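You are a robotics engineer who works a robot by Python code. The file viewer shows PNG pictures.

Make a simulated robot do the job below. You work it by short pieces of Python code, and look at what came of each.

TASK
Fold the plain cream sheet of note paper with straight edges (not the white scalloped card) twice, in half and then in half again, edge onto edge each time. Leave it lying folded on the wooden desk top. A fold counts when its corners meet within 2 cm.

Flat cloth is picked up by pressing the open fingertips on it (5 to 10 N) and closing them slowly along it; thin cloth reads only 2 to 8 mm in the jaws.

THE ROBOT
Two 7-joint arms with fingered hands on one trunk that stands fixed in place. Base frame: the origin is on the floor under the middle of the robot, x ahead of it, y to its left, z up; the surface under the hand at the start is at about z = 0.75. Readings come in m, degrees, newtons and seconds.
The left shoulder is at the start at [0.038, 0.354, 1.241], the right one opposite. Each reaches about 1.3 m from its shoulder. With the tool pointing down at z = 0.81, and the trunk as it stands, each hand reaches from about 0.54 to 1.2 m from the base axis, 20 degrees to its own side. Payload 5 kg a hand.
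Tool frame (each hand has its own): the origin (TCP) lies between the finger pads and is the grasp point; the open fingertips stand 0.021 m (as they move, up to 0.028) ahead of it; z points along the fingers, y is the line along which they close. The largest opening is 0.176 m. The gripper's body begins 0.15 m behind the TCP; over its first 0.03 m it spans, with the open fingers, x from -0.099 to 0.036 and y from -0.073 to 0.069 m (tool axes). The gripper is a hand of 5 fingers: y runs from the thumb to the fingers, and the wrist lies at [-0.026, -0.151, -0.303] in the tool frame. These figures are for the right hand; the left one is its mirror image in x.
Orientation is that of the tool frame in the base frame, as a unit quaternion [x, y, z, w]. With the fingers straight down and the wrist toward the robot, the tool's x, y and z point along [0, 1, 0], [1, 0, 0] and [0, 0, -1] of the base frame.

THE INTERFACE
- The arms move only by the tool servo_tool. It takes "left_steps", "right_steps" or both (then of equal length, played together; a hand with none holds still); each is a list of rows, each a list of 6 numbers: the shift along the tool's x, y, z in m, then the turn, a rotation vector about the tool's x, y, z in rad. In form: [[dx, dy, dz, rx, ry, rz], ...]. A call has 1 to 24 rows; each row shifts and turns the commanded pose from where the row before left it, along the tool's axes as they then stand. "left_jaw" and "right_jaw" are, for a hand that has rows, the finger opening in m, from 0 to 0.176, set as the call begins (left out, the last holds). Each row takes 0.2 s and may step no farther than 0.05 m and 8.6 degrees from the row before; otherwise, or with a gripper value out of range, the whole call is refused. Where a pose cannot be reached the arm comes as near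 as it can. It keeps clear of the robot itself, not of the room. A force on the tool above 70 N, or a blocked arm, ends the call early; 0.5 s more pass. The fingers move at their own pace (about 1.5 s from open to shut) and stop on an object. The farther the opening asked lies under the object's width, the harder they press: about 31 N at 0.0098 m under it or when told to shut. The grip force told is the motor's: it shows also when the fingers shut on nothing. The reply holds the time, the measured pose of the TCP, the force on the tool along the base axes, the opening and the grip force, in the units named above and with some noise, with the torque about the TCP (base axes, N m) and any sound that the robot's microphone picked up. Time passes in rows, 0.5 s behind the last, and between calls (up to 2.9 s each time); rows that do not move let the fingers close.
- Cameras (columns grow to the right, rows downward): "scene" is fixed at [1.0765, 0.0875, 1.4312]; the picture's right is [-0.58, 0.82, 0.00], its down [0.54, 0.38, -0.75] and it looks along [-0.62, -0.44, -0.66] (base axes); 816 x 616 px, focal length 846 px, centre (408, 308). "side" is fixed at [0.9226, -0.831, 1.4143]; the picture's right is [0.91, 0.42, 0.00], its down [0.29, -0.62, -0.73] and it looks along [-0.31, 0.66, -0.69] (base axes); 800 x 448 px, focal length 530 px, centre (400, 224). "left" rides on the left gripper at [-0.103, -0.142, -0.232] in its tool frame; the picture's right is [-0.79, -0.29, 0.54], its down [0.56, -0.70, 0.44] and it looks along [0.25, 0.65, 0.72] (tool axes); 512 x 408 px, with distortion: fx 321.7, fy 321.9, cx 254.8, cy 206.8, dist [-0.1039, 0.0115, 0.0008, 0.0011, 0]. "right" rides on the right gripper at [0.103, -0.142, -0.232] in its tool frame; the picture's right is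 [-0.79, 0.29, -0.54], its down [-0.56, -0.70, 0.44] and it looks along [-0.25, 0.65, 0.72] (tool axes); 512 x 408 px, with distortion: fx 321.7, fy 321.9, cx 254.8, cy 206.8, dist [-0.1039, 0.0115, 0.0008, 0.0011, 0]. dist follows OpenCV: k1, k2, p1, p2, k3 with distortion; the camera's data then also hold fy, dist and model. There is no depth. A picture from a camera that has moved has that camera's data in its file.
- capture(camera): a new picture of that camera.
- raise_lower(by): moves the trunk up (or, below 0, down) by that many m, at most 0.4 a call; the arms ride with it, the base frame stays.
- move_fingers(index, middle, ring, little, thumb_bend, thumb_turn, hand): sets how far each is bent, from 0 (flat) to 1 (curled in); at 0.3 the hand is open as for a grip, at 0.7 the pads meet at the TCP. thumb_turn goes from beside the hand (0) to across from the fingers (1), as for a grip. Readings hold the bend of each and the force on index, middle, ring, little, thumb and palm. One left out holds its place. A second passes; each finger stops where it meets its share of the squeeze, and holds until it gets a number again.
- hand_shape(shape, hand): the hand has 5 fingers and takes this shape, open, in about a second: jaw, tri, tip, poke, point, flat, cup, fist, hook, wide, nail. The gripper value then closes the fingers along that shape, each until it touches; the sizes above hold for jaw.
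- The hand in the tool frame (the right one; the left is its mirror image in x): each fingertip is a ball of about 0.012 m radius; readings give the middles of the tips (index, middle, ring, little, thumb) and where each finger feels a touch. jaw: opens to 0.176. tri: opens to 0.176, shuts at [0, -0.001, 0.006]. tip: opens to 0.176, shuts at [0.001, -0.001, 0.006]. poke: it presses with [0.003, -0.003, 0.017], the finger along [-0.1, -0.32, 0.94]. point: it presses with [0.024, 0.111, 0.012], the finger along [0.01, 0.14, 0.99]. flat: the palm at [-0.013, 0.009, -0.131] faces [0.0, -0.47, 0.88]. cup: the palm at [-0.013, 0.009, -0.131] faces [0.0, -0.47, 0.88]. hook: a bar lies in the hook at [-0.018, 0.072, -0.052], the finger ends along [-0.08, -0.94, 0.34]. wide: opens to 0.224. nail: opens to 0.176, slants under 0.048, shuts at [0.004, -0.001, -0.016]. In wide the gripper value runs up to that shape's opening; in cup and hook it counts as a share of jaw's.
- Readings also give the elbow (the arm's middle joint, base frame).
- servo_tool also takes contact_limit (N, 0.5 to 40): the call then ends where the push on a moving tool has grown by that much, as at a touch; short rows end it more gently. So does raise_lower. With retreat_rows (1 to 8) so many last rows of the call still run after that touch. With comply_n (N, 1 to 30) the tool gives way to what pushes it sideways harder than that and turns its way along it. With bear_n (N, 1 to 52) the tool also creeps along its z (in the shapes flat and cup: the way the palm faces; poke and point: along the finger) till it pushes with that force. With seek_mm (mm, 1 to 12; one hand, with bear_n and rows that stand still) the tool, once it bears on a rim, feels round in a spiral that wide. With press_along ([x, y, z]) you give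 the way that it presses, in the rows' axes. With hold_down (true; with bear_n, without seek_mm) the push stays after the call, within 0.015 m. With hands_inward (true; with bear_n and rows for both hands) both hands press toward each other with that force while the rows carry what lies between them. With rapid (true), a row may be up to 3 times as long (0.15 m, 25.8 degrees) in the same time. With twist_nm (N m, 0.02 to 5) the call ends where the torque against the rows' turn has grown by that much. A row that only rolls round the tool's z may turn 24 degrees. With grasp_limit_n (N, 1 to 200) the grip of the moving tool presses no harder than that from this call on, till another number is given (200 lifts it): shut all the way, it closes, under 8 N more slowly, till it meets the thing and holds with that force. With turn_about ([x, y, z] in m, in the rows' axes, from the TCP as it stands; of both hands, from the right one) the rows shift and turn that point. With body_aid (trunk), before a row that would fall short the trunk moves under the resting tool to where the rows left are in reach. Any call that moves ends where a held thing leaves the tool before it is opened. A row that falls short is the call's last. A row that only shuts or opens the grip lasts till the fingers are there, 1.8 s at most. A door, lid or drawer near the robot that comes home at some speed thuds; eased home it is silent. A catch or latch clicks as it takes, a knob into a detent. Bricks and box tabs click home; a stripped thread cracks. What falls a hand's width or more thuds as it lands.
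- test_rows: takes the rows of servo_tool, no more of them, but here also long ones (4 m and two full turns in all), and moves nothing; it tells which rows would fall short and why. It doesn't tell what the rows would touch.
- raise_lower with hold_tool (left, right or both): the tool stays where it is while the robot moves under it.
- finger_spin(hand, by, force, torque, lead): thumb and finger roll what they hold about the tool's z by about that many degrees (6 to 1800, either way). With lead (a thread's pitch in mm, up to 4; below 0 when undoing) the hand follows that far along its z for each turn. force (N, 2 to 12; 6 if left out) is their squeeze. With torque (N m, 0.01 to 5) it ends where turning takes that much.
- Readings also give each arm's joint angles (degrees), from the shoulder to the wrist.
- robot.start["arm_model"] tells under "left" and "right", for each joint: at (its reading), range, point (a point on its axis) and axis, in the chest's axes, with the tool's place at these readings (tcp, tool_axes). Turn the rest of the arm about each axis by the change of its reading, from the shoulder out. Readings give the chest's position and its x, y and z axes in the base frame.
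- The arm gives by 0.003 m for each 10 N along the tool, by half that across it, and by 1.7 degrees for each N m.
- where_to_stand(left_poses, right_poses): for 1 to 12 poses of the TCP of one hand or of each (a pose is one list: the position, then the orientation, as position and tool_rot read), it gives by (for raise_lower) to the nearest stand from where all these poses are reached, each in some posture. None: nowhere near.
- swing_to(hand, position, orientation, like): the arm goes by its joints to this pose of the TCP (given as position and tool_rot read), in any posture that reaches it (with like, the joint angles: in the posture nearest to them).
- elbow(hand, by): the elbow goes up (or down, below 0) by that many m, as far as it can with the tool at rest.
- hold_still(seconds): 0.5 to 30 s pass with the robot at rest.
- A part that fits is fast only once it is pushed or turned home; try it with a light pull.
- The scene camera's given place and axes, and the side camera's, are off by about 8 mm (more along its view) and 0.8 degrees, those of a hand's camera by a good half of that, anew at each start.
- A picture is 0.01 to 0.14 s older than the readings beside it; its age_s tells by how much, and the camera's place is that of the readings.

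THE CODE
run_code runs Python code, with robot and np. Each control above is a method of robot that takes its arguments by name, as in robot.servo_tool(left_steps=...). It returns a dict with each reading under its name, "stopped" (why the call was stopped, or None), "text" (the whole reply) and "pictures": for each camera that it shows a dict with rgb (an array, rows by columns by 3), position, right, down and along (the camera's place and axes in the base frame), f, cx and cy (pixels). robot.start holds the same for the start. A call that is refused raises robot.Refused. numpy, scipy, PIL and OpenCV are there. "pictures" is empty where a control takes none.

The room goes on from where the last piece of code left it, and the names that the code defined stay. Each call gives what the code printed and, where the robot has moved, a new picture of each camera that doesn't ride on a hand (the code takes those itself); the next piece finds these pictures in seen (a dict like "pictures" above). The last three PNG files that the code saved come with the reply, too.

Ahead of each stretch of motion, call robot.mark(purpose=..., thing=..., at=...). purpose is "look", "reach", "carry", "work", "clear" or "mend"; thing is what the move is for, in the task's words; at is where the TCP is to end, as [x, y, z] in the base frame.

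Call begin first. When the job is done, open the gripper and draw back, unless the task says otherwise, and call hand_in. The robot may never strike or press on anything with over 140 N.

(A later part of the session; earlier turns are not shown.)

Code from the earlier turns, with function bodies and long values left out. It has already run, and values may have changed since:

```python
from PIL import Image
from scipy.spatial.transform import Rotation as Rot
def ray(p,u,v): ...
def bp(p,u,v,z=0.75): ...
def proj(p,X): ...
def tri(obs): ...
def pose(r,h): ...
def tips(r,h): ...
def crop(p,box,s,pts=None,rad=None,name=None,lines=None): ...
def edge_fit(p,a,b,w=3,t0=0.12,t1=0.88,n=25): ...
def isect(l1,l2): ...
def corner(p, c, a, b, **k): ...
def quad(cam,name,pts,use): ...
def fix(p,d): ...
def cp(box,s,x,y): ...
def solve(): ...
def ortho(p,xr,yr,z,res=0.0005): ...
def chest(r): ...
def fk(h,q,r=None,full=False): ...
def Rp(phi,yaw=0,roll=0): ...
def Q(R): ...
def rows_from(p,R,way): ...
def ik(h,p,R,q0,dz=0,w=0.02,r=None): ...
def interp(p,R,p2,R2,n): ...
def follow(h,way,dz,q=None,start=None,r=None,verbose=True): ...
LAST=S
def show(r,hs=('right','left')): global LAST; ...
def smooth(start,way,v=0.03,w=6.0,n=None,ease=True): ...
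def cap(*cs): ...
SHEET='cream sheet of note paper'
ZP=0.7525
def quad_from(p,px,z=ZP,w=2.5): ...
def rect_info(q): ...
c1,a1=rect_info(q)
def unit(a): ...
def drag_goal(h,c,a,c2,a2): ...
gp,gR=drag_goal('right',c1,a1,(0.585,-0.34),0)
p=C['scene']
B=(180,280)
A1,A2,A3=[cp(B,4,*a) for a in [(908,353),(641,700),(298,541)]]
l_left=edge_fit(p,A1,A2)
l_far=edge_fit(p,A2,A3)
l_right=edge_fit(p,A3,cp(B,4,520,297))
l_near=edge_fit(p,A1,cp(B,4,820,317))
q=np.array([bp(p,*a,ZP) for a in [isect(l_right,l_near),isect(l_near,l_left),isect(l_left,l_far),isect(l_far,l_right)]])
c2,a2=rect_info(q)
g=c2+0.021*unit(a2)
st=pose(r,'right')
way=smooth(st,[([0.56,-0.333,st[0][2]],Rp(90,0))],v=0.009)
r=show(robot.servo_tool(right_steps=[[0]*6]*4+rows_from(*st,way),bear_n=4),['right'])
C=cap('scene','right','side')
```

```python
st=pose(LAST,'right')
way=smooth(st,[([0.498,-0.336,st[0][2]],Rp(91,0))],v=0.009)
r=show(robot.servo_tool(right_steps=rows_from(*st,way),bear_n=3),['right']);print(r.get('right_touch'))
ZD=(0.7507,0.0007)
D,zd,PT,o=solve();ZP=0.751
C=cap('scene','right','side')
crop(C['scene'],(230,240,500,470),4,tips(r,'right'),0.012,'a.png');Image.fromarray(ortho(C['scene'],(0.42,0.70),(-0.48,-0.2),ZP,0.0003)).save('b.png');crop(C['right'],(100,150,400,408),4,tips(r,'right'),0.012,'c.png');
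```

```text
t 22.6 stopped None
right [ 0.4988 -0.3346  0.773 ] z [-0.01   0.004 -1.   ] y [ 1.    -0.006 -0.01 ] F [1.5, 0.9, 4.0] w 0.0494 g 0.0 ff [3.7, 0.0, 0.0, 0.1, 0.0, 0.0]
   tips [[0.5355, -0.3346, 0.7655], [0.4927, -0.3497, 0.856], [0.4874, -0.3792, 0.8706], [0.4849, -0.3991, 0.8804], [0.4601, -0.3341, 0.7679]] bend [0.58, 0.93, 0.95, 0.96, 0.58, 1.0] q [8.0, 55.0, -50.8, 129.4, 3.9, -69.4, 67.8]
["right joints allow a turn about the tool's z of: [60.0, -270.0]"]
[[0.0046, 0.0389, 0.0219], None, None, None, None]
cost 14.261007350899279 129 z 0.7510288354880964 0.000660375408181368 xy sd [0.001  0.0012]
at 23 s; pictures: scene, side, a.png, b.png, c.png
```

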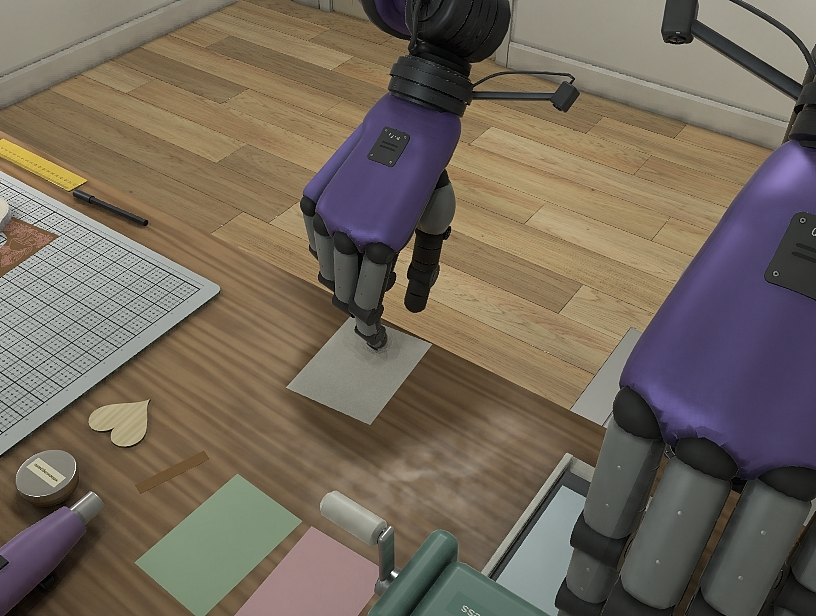

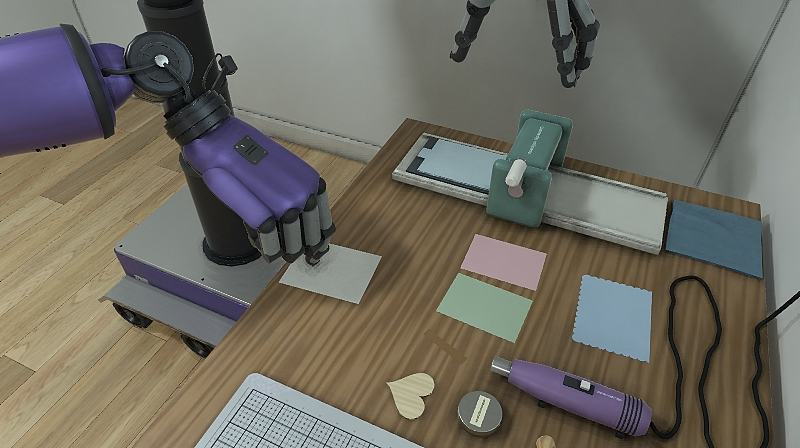

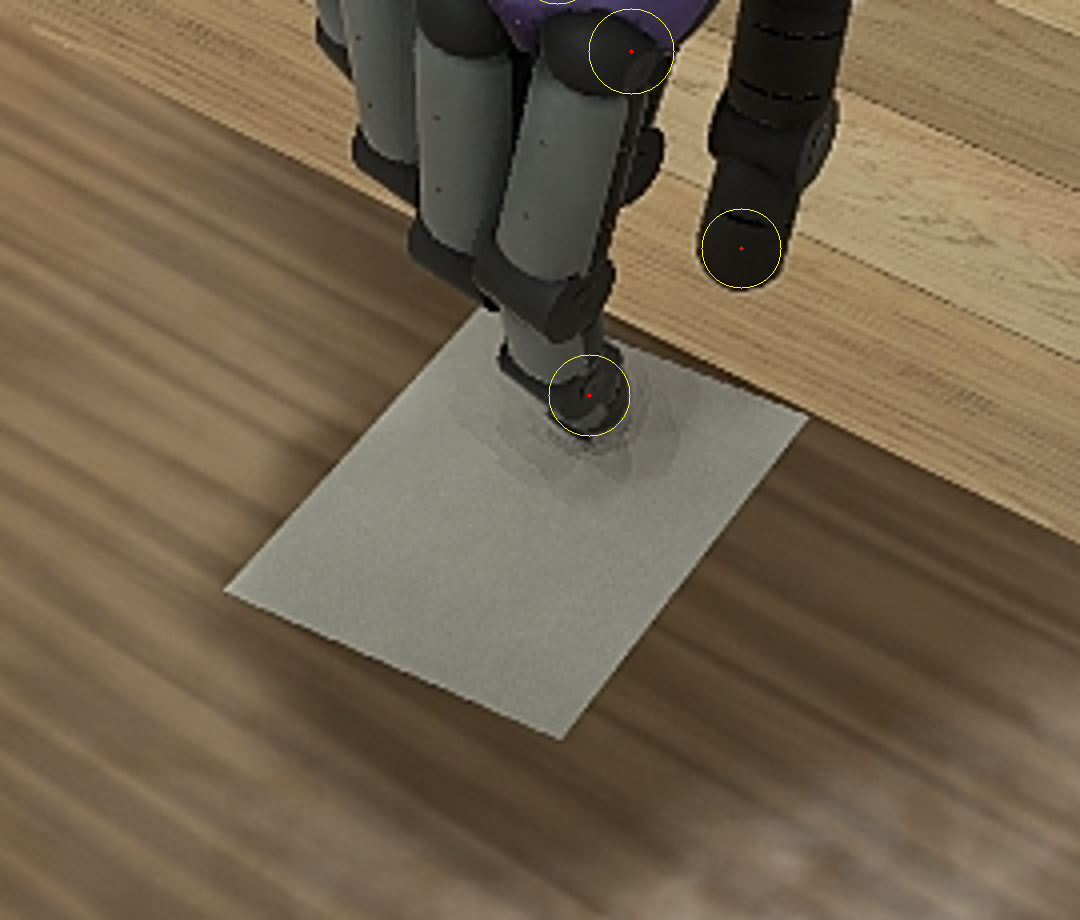

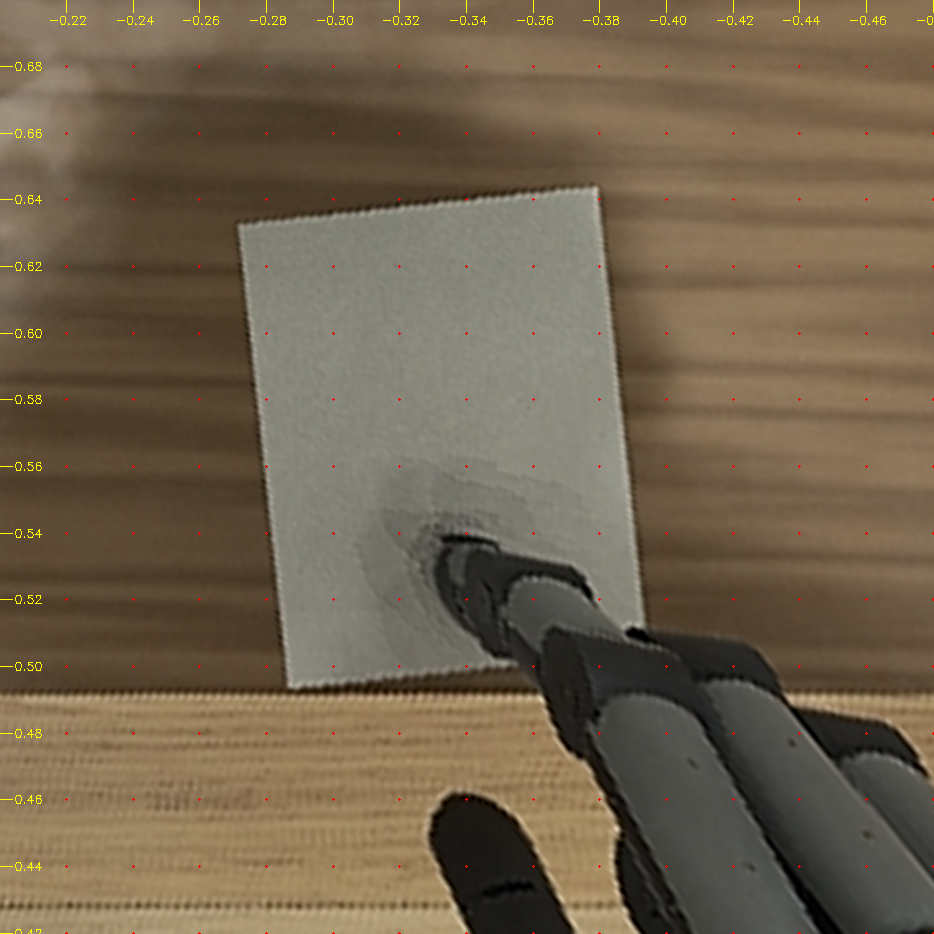

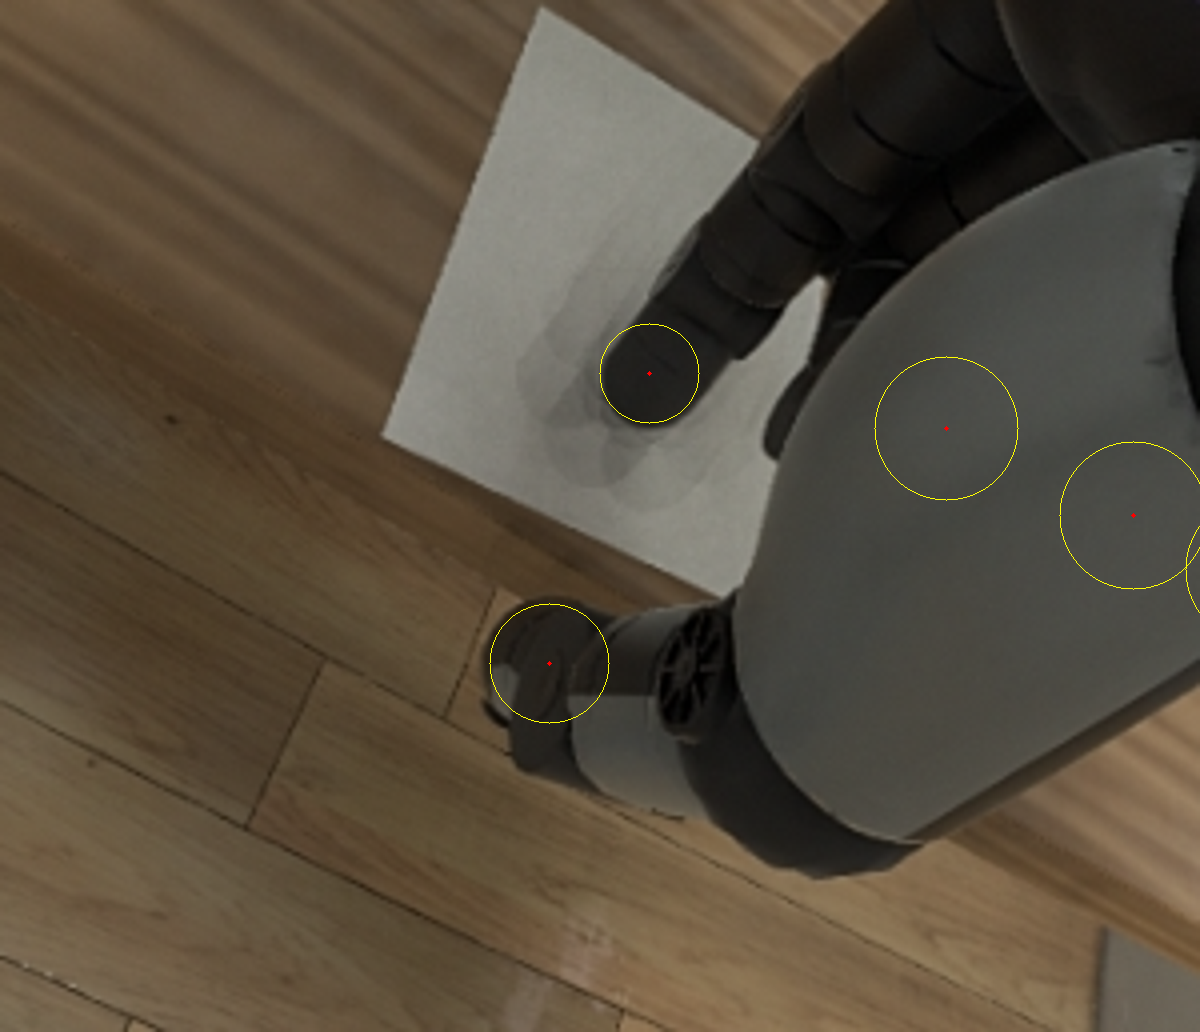

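```python
p=C['scene'];B=(230,240)
A1,A2,A3=[cp(B,4,*a) for a in [(809,417),(561,740),(223,590)]]
l_left=edge_fit(p,A1,A2);l_far=edge_fit(p,A2,A3);l_right=edge_fit(p,A3,cp(B,4,480,310));l_near=edge_fit(p,A1,cp(B,4,630,345))
q=np.array([bp(p,*a,ZP) for a in [isect(l_right,l_near),isect(l_near,l_left),isect(l_left,l_far),isect(l_far,l_right)]])
c3,a3=rect_info(q)
print('wall',bp(C['side'],370,160,0),bp(C['side'],110,92,0))
print('crank',tri([(C['scene'],327,503),(C['side'],513,180)]),tri([(C['scene'],445,533),(C['side'],495,165)]))
robot.mark(purpose='reach',thing=SHEET,at=[0.55,-0.12,0.80])
r=show(robot.hand_shape(shape='flat',hand='left'),['left']);print(r['left_fingertips'])
```

```text
corners [[0.5049, -0.3942], [0.4928, -0.2866], [0.6328, -0.2713], [0.6442, -0.379]] sides [0.1401, 0.1083, 0.1409, 0.1083]
centre [ 0.5687 -0.3328  0.751 ] angle 6.213773050067667 6.21037611620433
wall [0.002  0.8616 0.    ] [-1.5218  0.8282 -0.    ]
crank (array([ 0.8125, -0.1705,  0.9024]), [np.float64(0.00018236285524268354), np.float64(0.00018236285524281888)]) (array([ 0.764 , -0.0957,  0.8663]), [np.float64(0.0015225989694734523), np.float64(0.0015225989694735687)])
t 23.5 stopped None
left [0.7382 0.0467 0.9798] z [ 0.003 -0.003 -1.   ] y [1.    0.004 0.003] F [1.0, 0.5, 1.0] w 0.0 g 0.1 ff [0.0, 0.1, 0.0, 0.0, 0.0, 0.0]
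   tips [[0.898, 0.0279, 1.0126], [0.9158, 0.0654, 1.0077], [0.902, 0.104, 1.0148], [0.8667, 0.1408, 1.0369], [0.8332, -0.0308, 1.0615]] bend [0.03, 0.03, 0.03, 0.02, 0.3, 0.04] q [74.9, 24.2, -89.9, 106.7, 36.6, -84.1, 85.7]
[[-0.0196, 0.1598, -0.0323], [0.0179, 0.1778, -0.0274], [0.0565, 0.1641, -0.0347], [0.0934, 0.1291, -0.057], [-0.0781, 0.0949, -0.0812]]
at 23 s; pictures: scene, side
```

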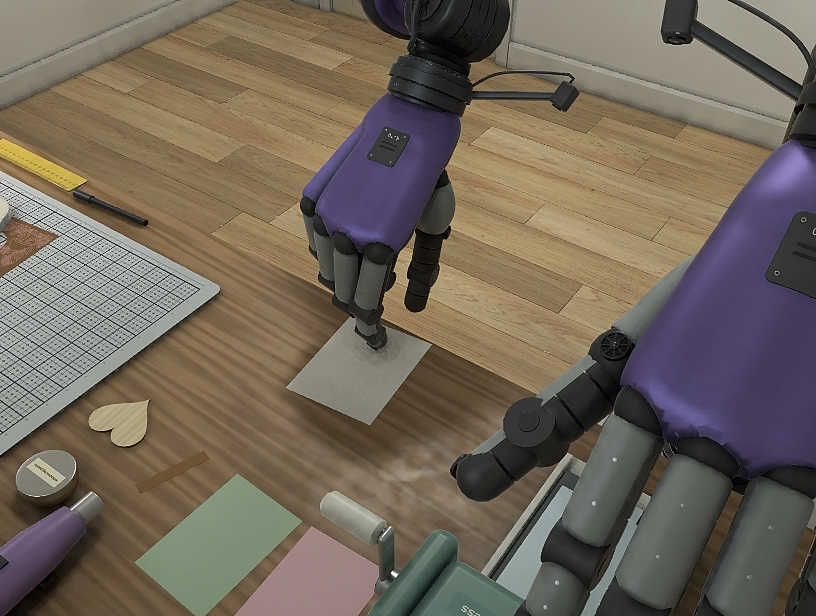

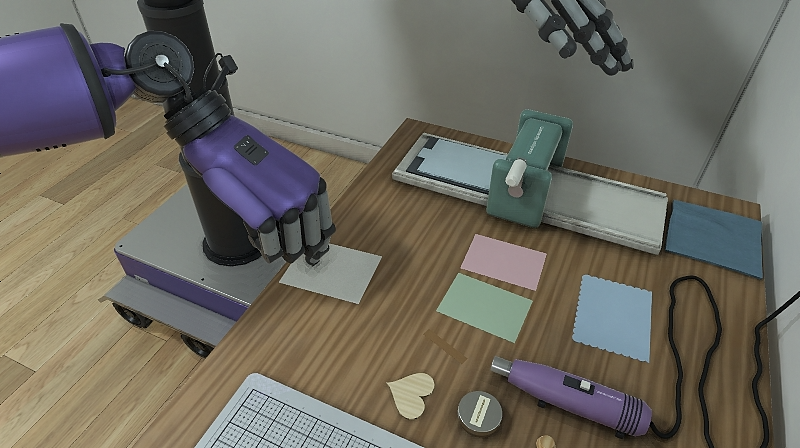

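```python
TL=np.array(LAST['left_fingertips'])
def level(T,i,j,adir,phi=90,yaw=0):
    R0=Rp(phi,yaw);d=R0@(T[j]-T[i]);d/=np.linalg.norm(d)
    a=np.degrees(np.arctan2(d[1],d[0]));R0=Rot.from_euler('z',adir-a,degrees=True).as_matrix()@R0
    d=R0@(T[j]-T[i]);d/=np.linalg.norm(d);t=np.array([*unit(adir),0]);ax=np.cross(d,t)
    return Rot.from_rotvec(ax/np.linalg.norm(ax)*np.arccos(d@t)).as_matrix()@R0
def at(X,R,off): return (np.array(X,float)-R@np.array(off),R)
def sheet_pt(c,a,u,v,z): return np.array([*(np.array(c)+u*unit(a)+v*unit(a+90)),z])
RLp=level(TL,0,1,a3,89,-58)
pin=sheet_pt(c3,a3,0.070-0.010,0.054-0.010,0.772)
stL=pose(LAST,'left');stR=pose(LAST,'right')
wl=[at([0.77,-0.13,0.99],Rp(90,-28),TL[1]),at([0.665,-0.25,0.87],Rp(90,-52),TL[1]),at(pin,RLp,TL[1])]
wr=[([0.497,-0.335,0.781],Rp(86)),([0.482,-0.336,0.770],Rp(55)),([0.462,-0.337,0.751],Rp(22))]
n=20
rl=rows_from(*stL,smooth(stL,wl,n=n));rr=rows_from(*stR,smooth(stR,wr,n=n))
print(np.abs(rl).max(0),np.abs(rr).max(0),wl[-1][0],wl[-1][0]+TL@RLp.T)
t=robot.test_rows(left_steps=rl,right_steps=rr);print(t['text'])
```

```text
[0.0188 0.0153 0.0263 0.0144 0.0206 0.088 ] [0.0002 0.0032 0.0046 0.0733 0.0032 0.0033] [ 0.5184 -0.1412  0.7315] [[ 0.5819 -0.2871  0.772 ]
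 [ 0.6236 -0.2825  0.772 ]
 [ 0.648  -0.2505  0.7822]
 [ 0.6582 -0.2012  0.8057]
 [ 0.4928 -0.2628  0.8106]]
every row is in reach
left fingertips at the last pose, as now bent (base frame): [[0.58, -0.286, 0.773], [0.622, -0.281, 0.773], [0.646, -0.25, 0.784], [0.657, -0.201, 0.809], [0.491, -0.262, 0.812]]
right fingertips at the last pose, as now bent (base frame): [[0.479, -0.338, 0.78], [0.38, -0.353, 0.774], [0.365, -0.382, 0.775], [0.354, -0.401, 0.778], [0.449, -0.338, 0.712]]
at 23 s; pictures: scene, side
```

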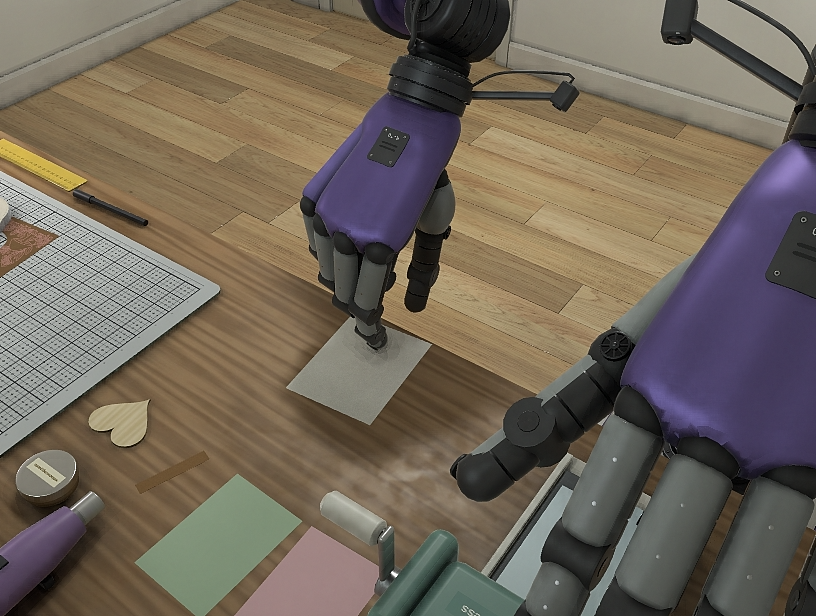

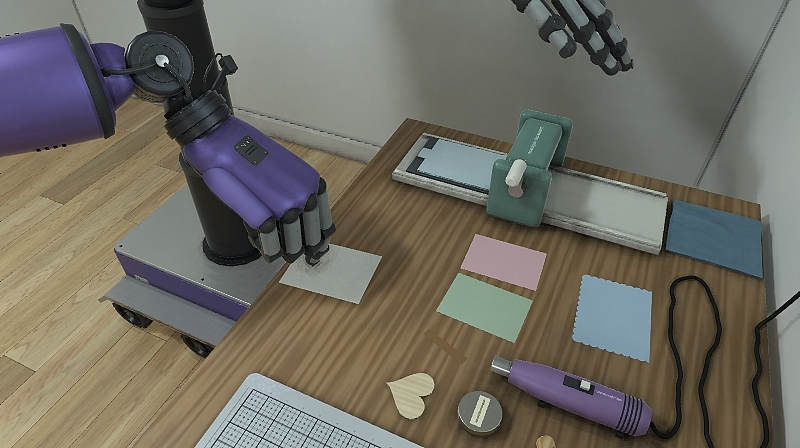

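```python
robot.mark(purpose='reach',thing=SHEET,at=[float(v) for v in wl[-1][0]])
r=show(robot.servo_tool(left_steps=rl,right_steps=rr));print(r['left_fingertips'])
C=cap('scene','right','side','left')
AT=lambda r: np.vstack([tips(r,'right'),tips(r,'left')])
crop(C['scene'],(230,240,530,470),4,AT(r),0.012,'a.png');crop(C['left'],(0,0,512,408),2,AT(r),0.012,'b.png');crop(C['right'],(0,0,512,408),2,AT(r),0.012,'c.png');
```

```text
t 28.6 stopped None
right [ 0.4606 -0.3382  0.7497] z [ 0.922  0.002 -0.387] y [0.387 0.005 0.922] F [0.2, 0.2, 0.3] w 0.0509 g 0.1 ff [0.0, 0.1, 0.1, 0.1, 0.0, 0.0]
   tips [[0.481, -0.3384, 0.7797], [0.382, -0.3532, 0.7752], [0.366, -0.3828, 0.7766], [0.3561, -0.4026, 0.7781], [0.4506, -0.3383, 0.712]] bend [0.59, 0.93, 0.95, 0.96, 0.58, 1.0] q [-14.2, 40.0, -57.6, 92.3, -112.4, -77.6, 136.3]
left [ 0.5171 -0.1392  0.7355] z [ 0.113 -0.003 -0.994] y [ 0.526 -0.848  0.062] F [1.0, 0.4, -0.1] w 0.0 g 0.0 ff [0.0, 0.0, 0.0, 0.1, 0.1, 0.1]
   tips [[0.5822, -0.2876, 0.7788], [0.6274, -0.287, 0.7822], [0.6499, -0.2541, 0.7935], [0.6598, -0.1986, 0.8122], [0.5004, -0.2609, 0.8166]] bend [0.01, 0.0, 0.0, 0.01, 0.7, 0.0] q [59.1, 14.1, -107.1, 101.6, 15.6, -50.4, 55.6]
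["left joints allow a turn about the tool's z of: [40.0, -110.0]", "right joints allow a turn about the tool's z of: [70.0, -90.0]"]
[[-0.0196, 0.1628, -0.0352], [0.0191, 0.1863, -0.0335], [0.0566, 0.1709, -0.0423], [0.0961, 0.1302, -0.0599], [-0.0709, 0.0995, -0.0821]]
at 29 s; pictures: scene, side, a.png, b.png, c.png
```

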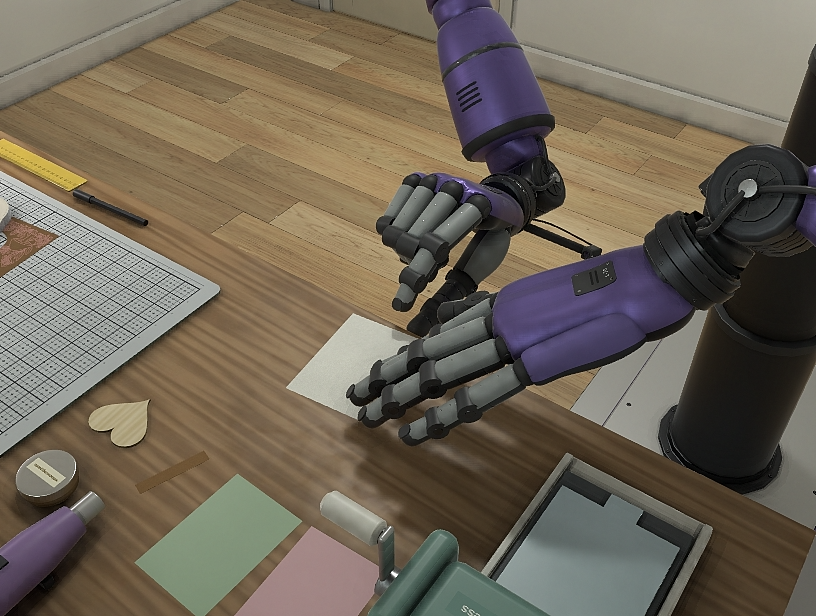

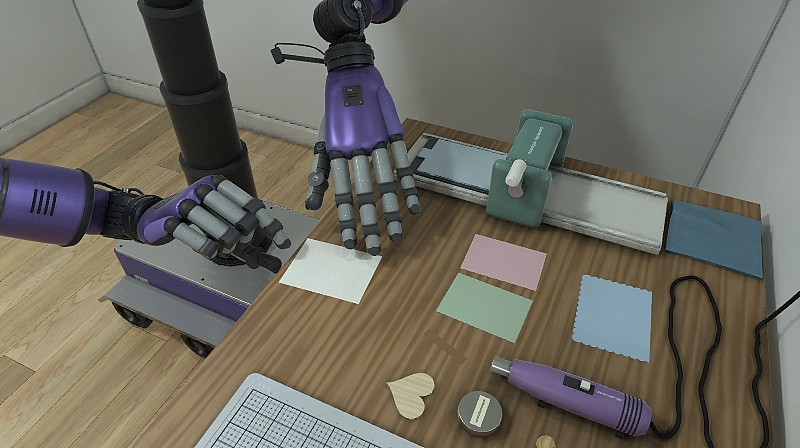

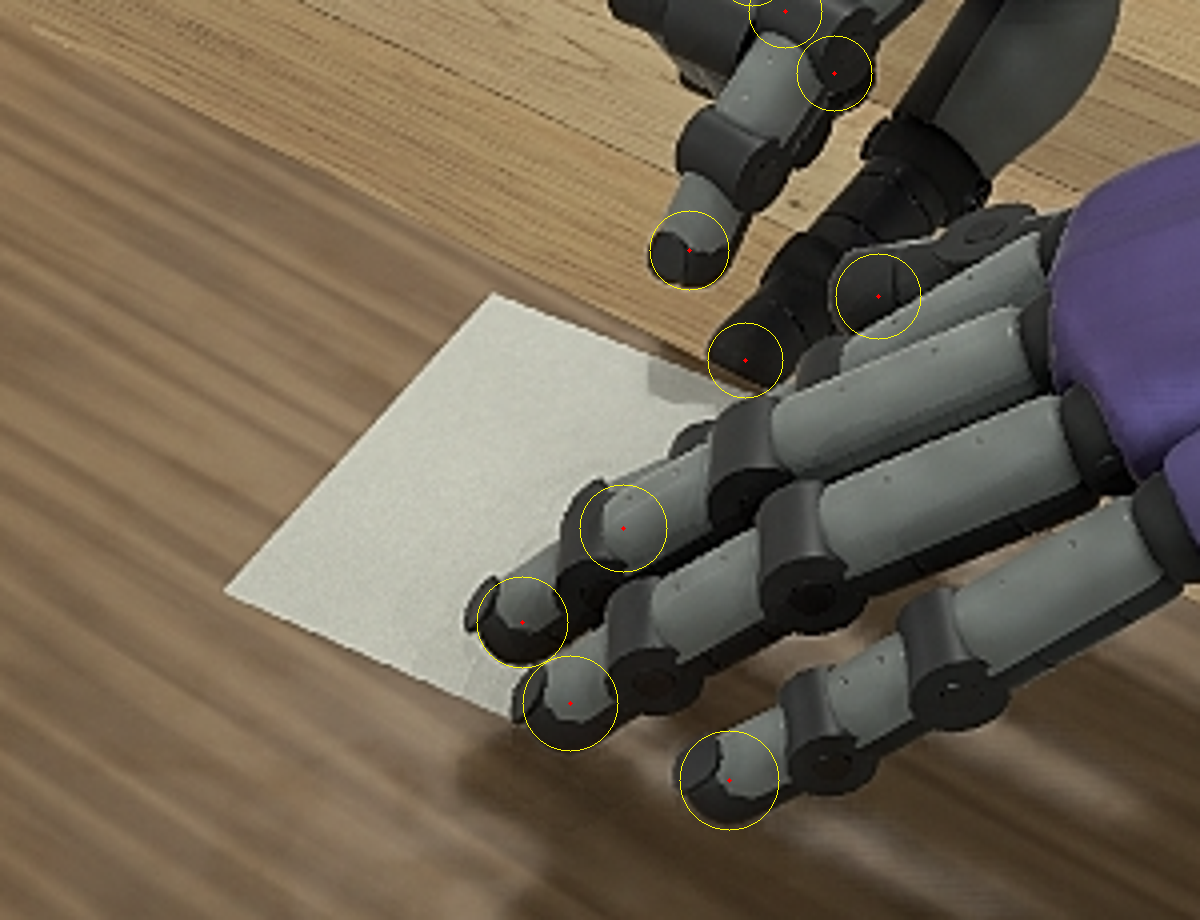

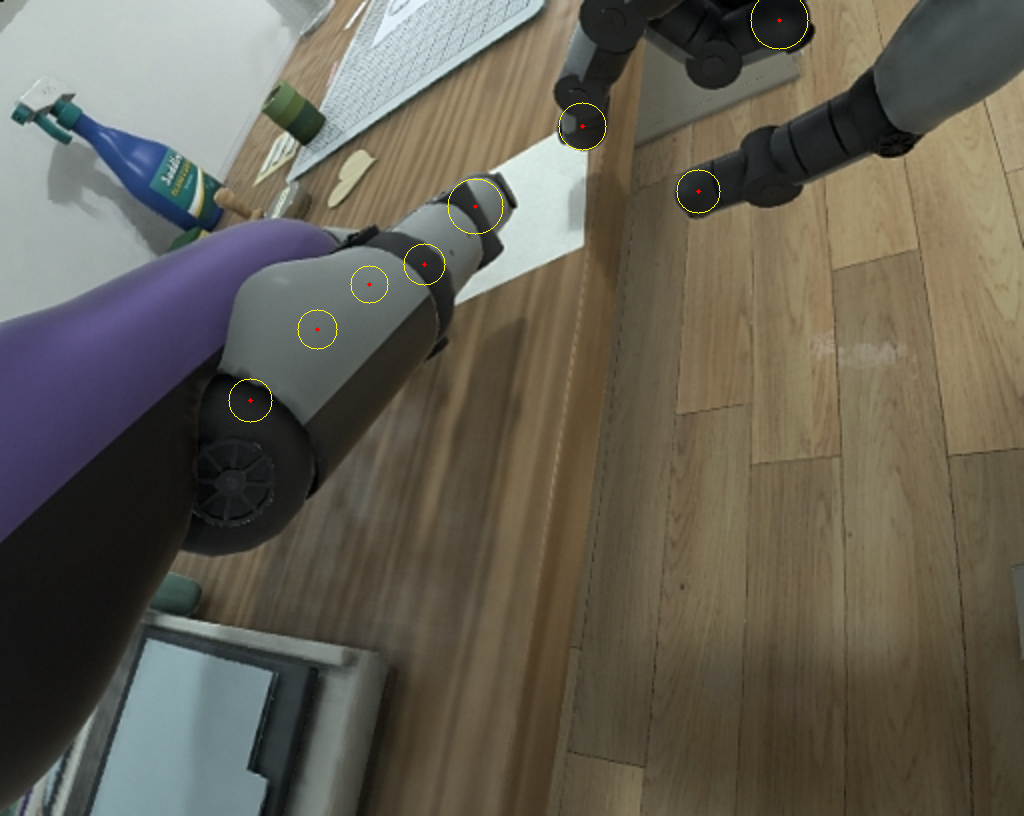

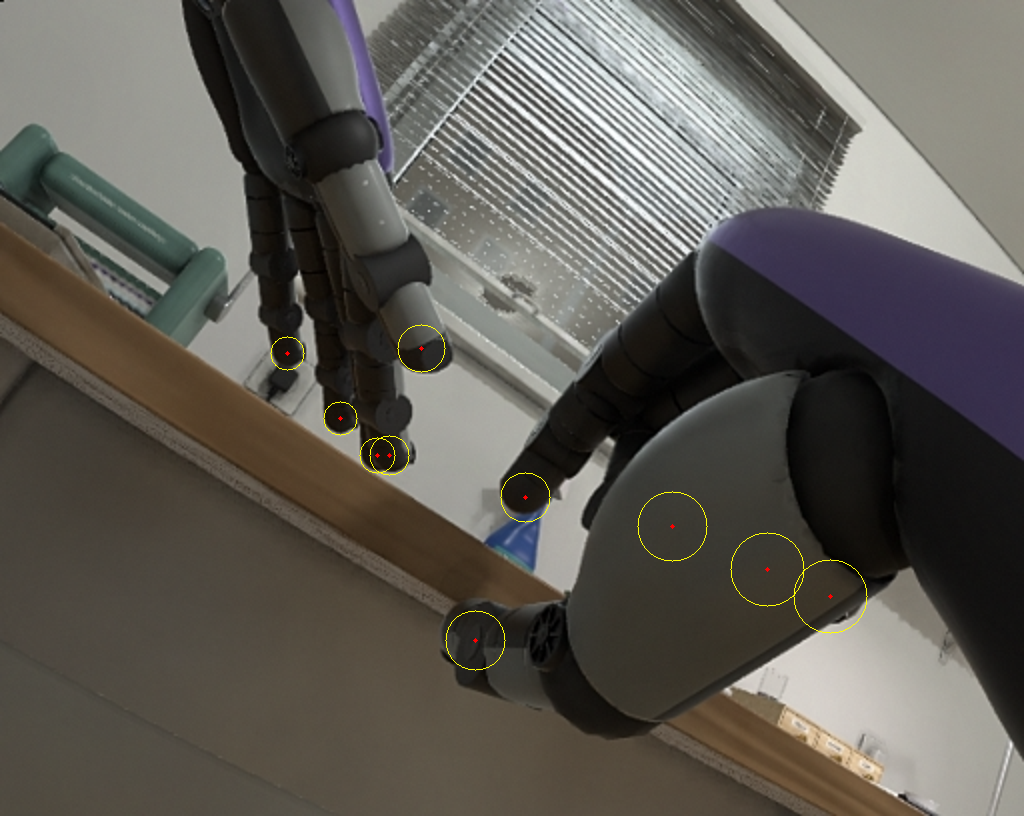

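```python
TL=np.array(LAST['left_fingertips'])
RLp=level(TL,0,1,a3,91,-53)
pin=sheet_pt(c3,a3,0.070-0.009,0.054-0.011,0.7625)
stL=pose(LAST,'left');gl=at(pin,RLp,TL[1])
way=smooth(stL,[at(pin+[0,0,0.008],RLp,TL[1]),gl],v=0.006,w=2)
r=show(robot.servo_tool(left_steps=rows_from(*stL,way)),['left'])
stL=pose(r,'left');down=[float(v) for v in stL[1].T@np.array([0,0,-1.])]
gp,gR=drag_goal('left',c3,a3,(0.529,-0.338),0)
robot.mark(purpose='carry',thing=SHEET,at=[float(v) for v in gp])
way=smooth(stL,[(gp,gR)],v=0.008,w=1.2);print(len(way))
r=show(robot.servo_tool(left_steps=[[0]*6]*4+rows_from(*stL,way),bear_n=4,press_along=down),['left']);print(r.get('left_touch'))
C=cap('scene','right','side','left')
crop(C['side'],(220,170,440,340),5,AT(r),0.012,'a.png');crop(C['left'],(200,0,420,180),5,AT(r),0.012,'b.png');crop(C['right'],(120,150,340,350),5,AT(r),0.012,'c.png');
```

```text
t 30.3 stopped None
left [ 0.497  -0.1469  0.7262] z [ 0.037  0.015 -0.999] y [ 0.601 -0.799  0.011] F [0.6, -0.5, 0.9] w 0.0 g 0.0 ff [0.1, 0.0, 0.0, 0.1, 0.0, 0.0]
   tips [[0.5779, -0.2893, 0.7624], [0.623, -0.2845, 0.7642], [0.6434, -0.25, 0.7725], [0.6498, -0.194, 0.7912], [0.4972, -0.2702, 0.8066]] bend [0.01, 0.0, 0.0, 0.01, 0.7, 0.0] q [57.5, 12.4, -106.0, 100.8, 18.0, -54.1, 58.9]
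["left joints allow a turn about the tool's z of: [40.0, -100.0]"]
6
t 32.8 stopped None
left [ 0.4774 -0.1457  0.7221] z [ 0.048  0.001 -0.999] y [ 0.518 -0.855  0.024] F [1.4, 1.0, 2.6] w 0.168 g 0.2 ff [0.0, 0.1, 0.0, 0.0, 0.0, 0.0]
   tips [[0.5454, -0.2994, 0.7679], [0.5885, -0.2949, 0.7626], [0.6122, -0.2626, 0.7708], [0.624, -0.2073, 0.789], [0.4644, -0.2676, 0.8036]] bend [0.0, 0.0, 0.0, 0.01, 0.7, 0.0] q [57.8, 13.4, -107.5, 102.0, 17.9, -50.4, 55.3]
["left joints allow a turn about the tool's z of: [40.0, -110.0]"]
None
at 33 s; pictures: scene, side, a.png, b.png, c.png
```

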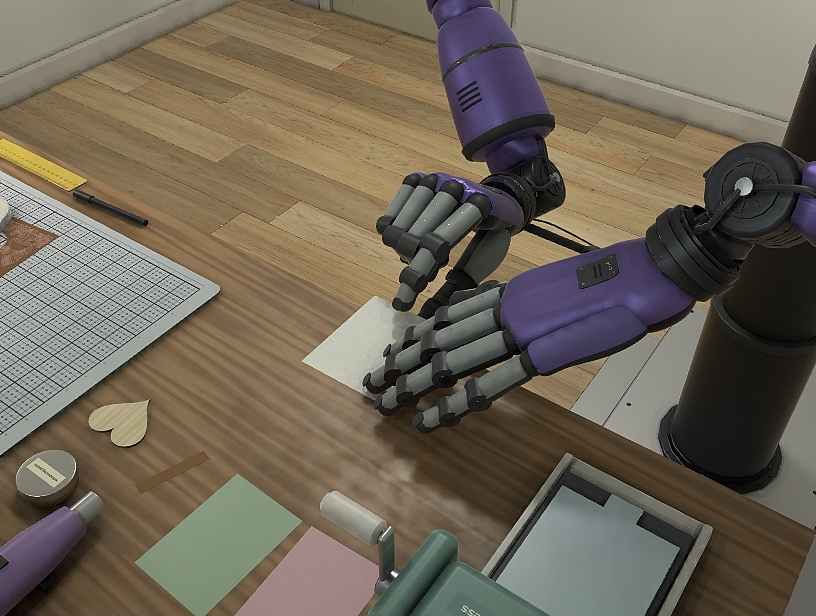

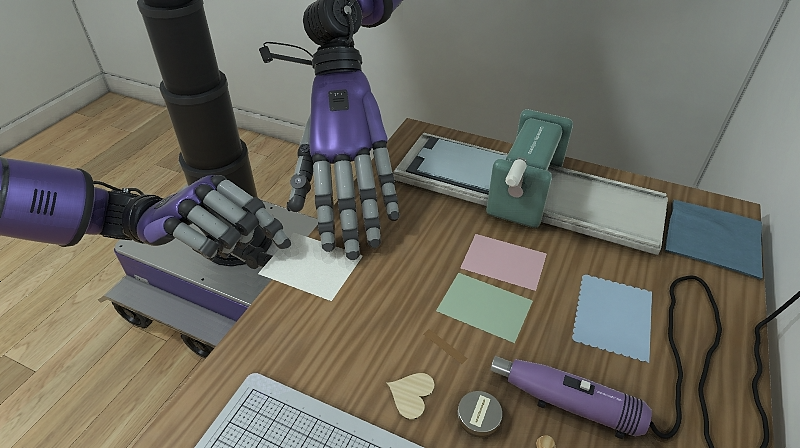

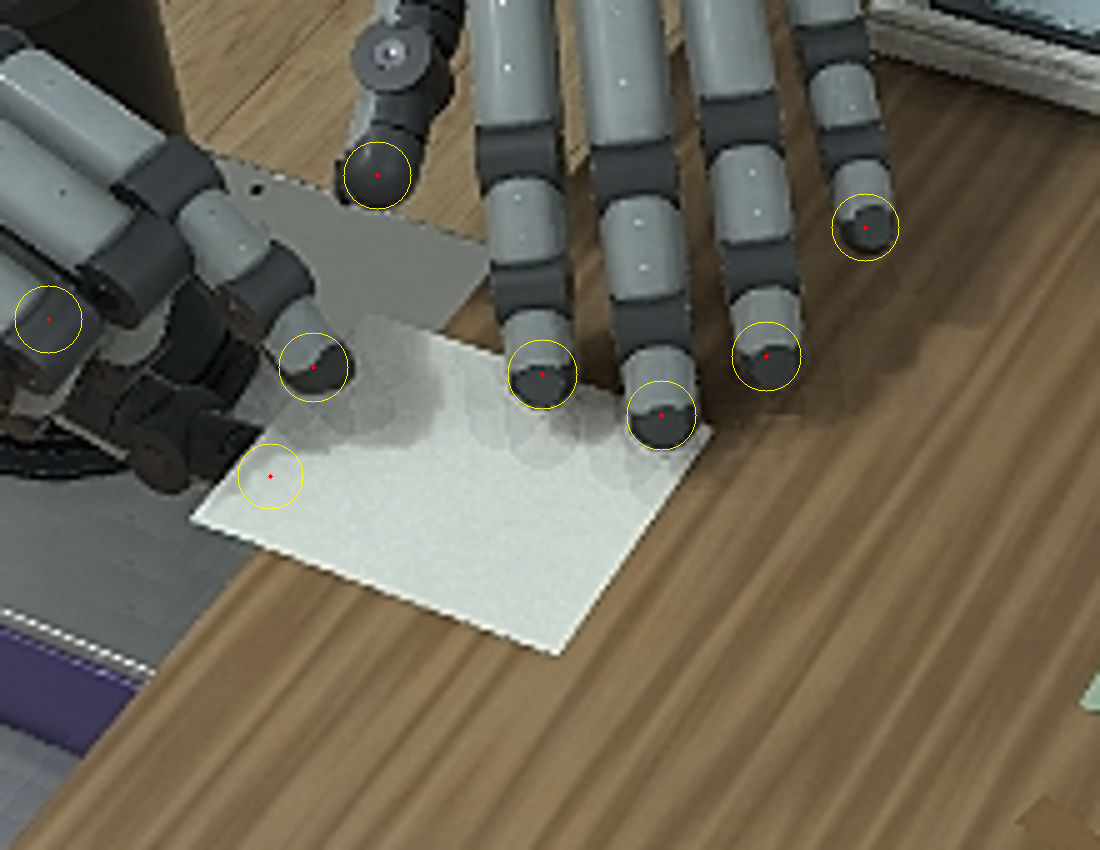

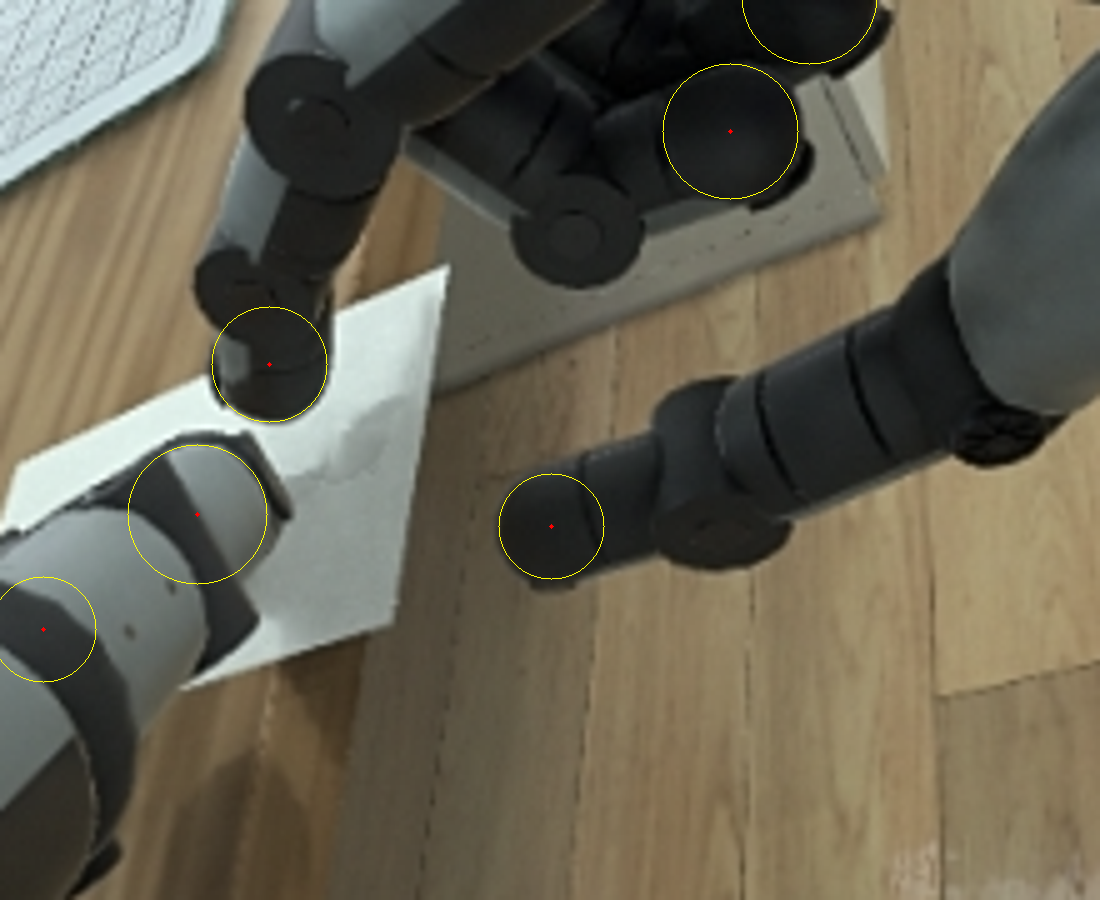

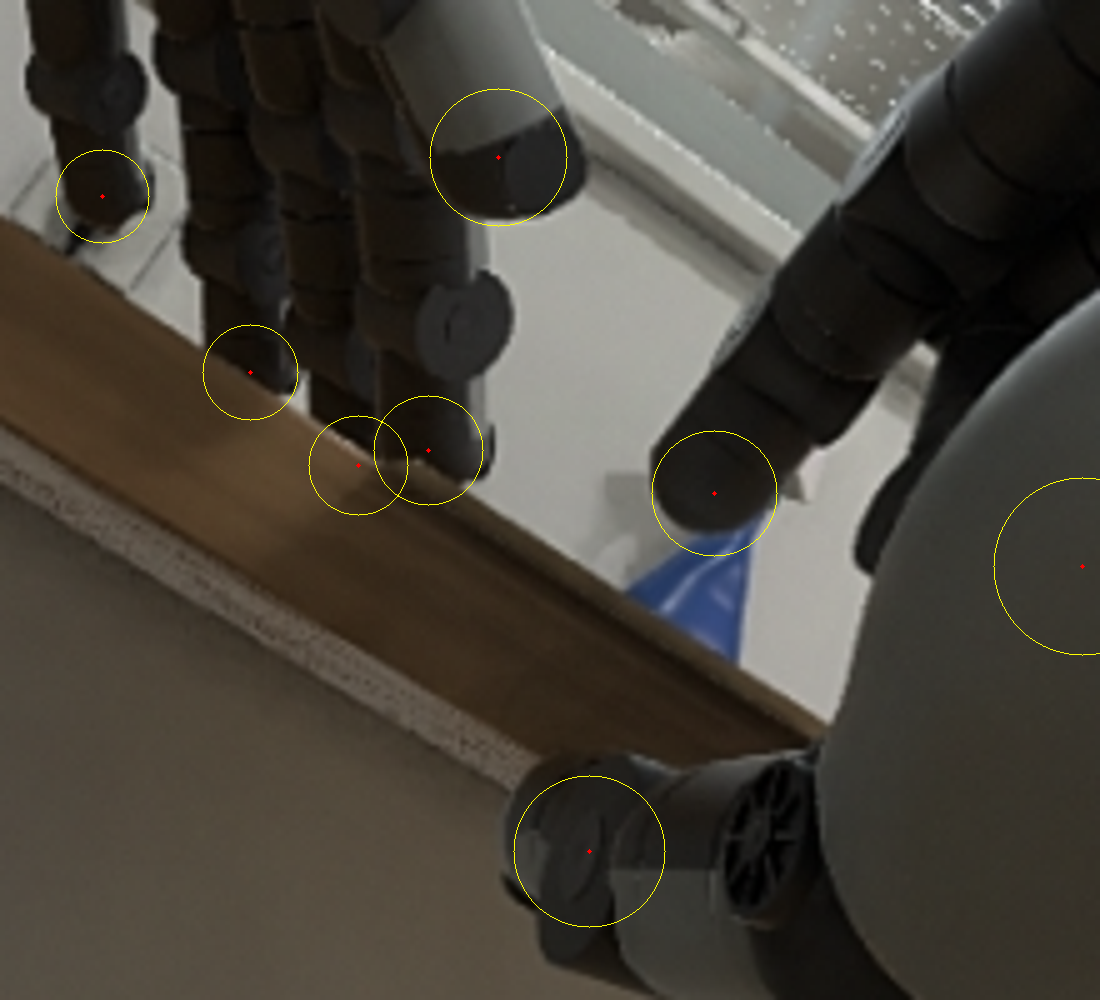

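```python
p=C['side'];B=(220,170)
Qs=[cp(B,5,*a) for a in [(190,520),(365,313),(715,430),(557,656)]]
l_right=edge_fit(p,Qs[0],Qs[3]);l_far=edge_fit(p,Qs[3],Qs[2],t1=0.7);l_near=edge_fit(p,Qs[0],Qs[1],t0=0.05,t1=0.38);l_left=edge_fit(p,Qs[1],Qs[2],t0=0.15,t1=0.38)
q=np.array([bp(p,*a,ZP) for a in [isect(l_right,l_near),Qs[1],Qs[2],isect(l_far,l_right)]]);c4,a4=rect_info(q)
print('scene',bp(C['scene'],376,296,ZP),bp(C['scene'],302,361,ZP))
print('left',bp(C['left'],*cp((200,0),5,449,264),ZP),bp(C['left'],*cp((200,0),5,393,624),ZP),bp(C['left'],*cp((200,0),5,16,466),ZP))
print('tri',tri([(C['left'],*cp((200,0),5,449,264)),(p,*isect(l_right,l_near))]),tri([(C['left'],*cp((200,0),5,393,624)),(p,*Qs[1])]))
Image.fromarray(np.hstack([ortho(C[c],(0.43,0.63),(-0.43,-0.25),ZP,0.0003) for c in('scene','side')])).save('a.png')
```

```text
corners [[0.4627, -0.3924], [0.462, -0.2851], [0.6026, -0.2841], [0.6027, -0.3916]] sides [0.14, 0.1073, 0.1406, 0.1075]
centre [ 0.5325 -0.3383  0.751 ] angle 0.349387745894257 0.23536575576783036
scene [ 0.4639 -0.3898  0.751 ] [ 0.6027 -0.3905  0.751 ]
left [ 0.4608 -0.3908  0.751 ] [ 0.4601 -0.2827  0.751 ] [ 0.602  -0.3926  0.751 ]
tri (array([ 0.4618, -0.3919,  0.7501]), [np.float64(0.0003612981729581881), np.float64(0.0003612981729582205)]) (array([ 0.4611, -0.284 ,  0.7497]), [np.float64(8.768482346952615e-06), np.float64(8.768482346744197e-06)])
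at 33 s; pictures: a.png
```

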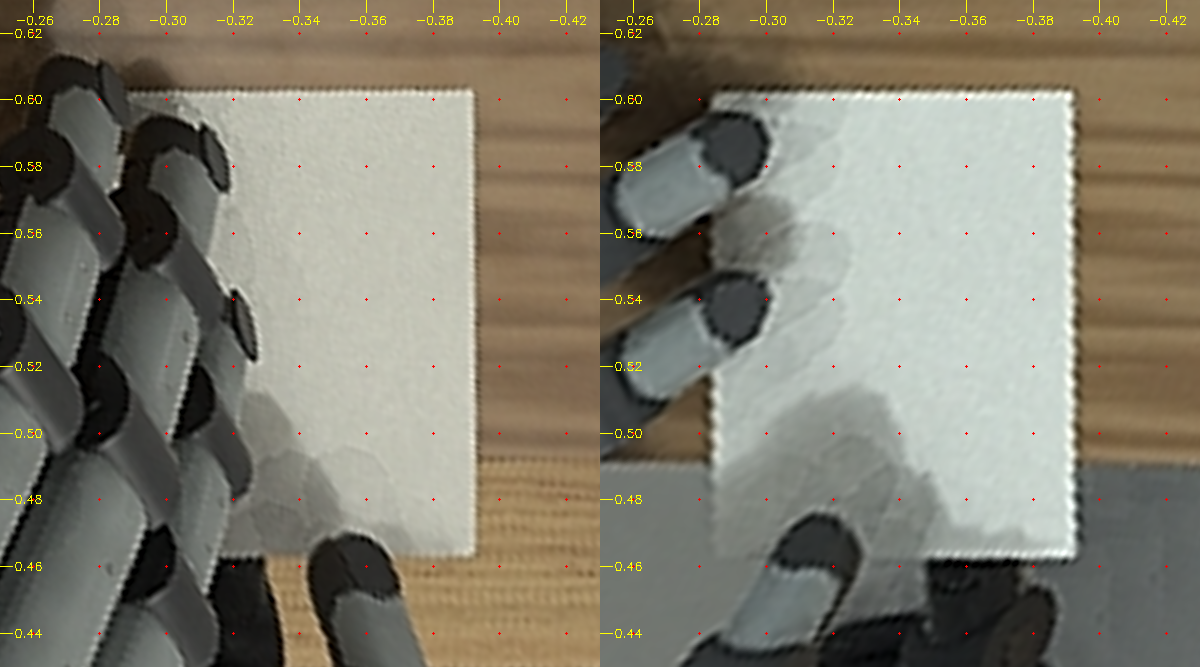

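```python
from scipy.optimize import minimize
import matplotlib;matplotlib.use('Agg');import matplotlib.pyplot as plt
def rod(Lfree,end,theta,th0=None,N=30,Lb=0.06):
    # from the pin (origin, heading -x) to the held point 'end'=(x,z); theta = turn at the end, or None if free
    h=Lfree/N
    def xy(t): return np.cumsum(-np.cos(t))*h,np.cumsum(np.sin(t))*h
    def E(t):
        k=np.diff(np.concatenate([[0],t]));x,z=xy(t);e=0.5*(k**2).sum()/h+z.sum()*h/Lb**3
        if theta is not None: e+=(t[-1]-np.radians(theta))**2/h
        return e/100
    cons=[{'type':'eq','fun':lambda t:(np.array([a[-1] for a in xy(t)])-end)*100},{'type':'ineq','fun':lambda t:xy(t)[1]*100}]
    o=minimize(E,th0 if th0 is not None else np.linspace(0,0.5,N),constraints=cons,method='SLSQP',options={'maxiter':300})
    return o.x,xy(o.x),o.fun*100,np.abs(np.diff(o.x)).max()/h
fig,ax=plt.subplots(figsize=(12,8));th=None;xp=0.5885;Lf=xp-0.478
for (x,z,t) in [(0.485,0.772,45),(0.495,0.79,70),(0.515,0.805,95),(0.545,0.812,120),(0.565,0.81,135),(0.58,0.80,140),(0.5865,0.79,140),(0.58,0.80,None),(0.5865,0.785,None),(0.5865,0.765,None),(0.5865,0.752,None)]:
    e=np.array([x-xp,z-0.751]);th,(X,Z),En,km=rod(Lf,e,t,th)
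    fx=(rod(Lf,e+[0.0005,0],t,th)[2]-En)/0.0005;fz=(rod(Lf,e+[0,0.0005],t,th)[2]-En)/0.0005
    print(x,z,t,'end',round(np.degrees(th[-1])),'Rmin',round(1000/km,1),'F/EI',round(fx),round(fz))
    ax.plot(np.r_[0,X]+xp,np.r_[0,Z]+0.751,'-' if t else '--')
ax.set_aspect('equal');ax.grid();fig.savefig('a.png');plt.close()
```

```text
Traceback (most recent call last):
  File "code21", line 3, in <module>
    import matplotlib;matplotlib.use('Agg');import matplotlib.pyplot as plt
    ^^^^^^^^^^^^^^^^^
ModuleNotFoundError: No module named 'matplotlib'
at 33 s; pictures: none, as the robot has not moved
```

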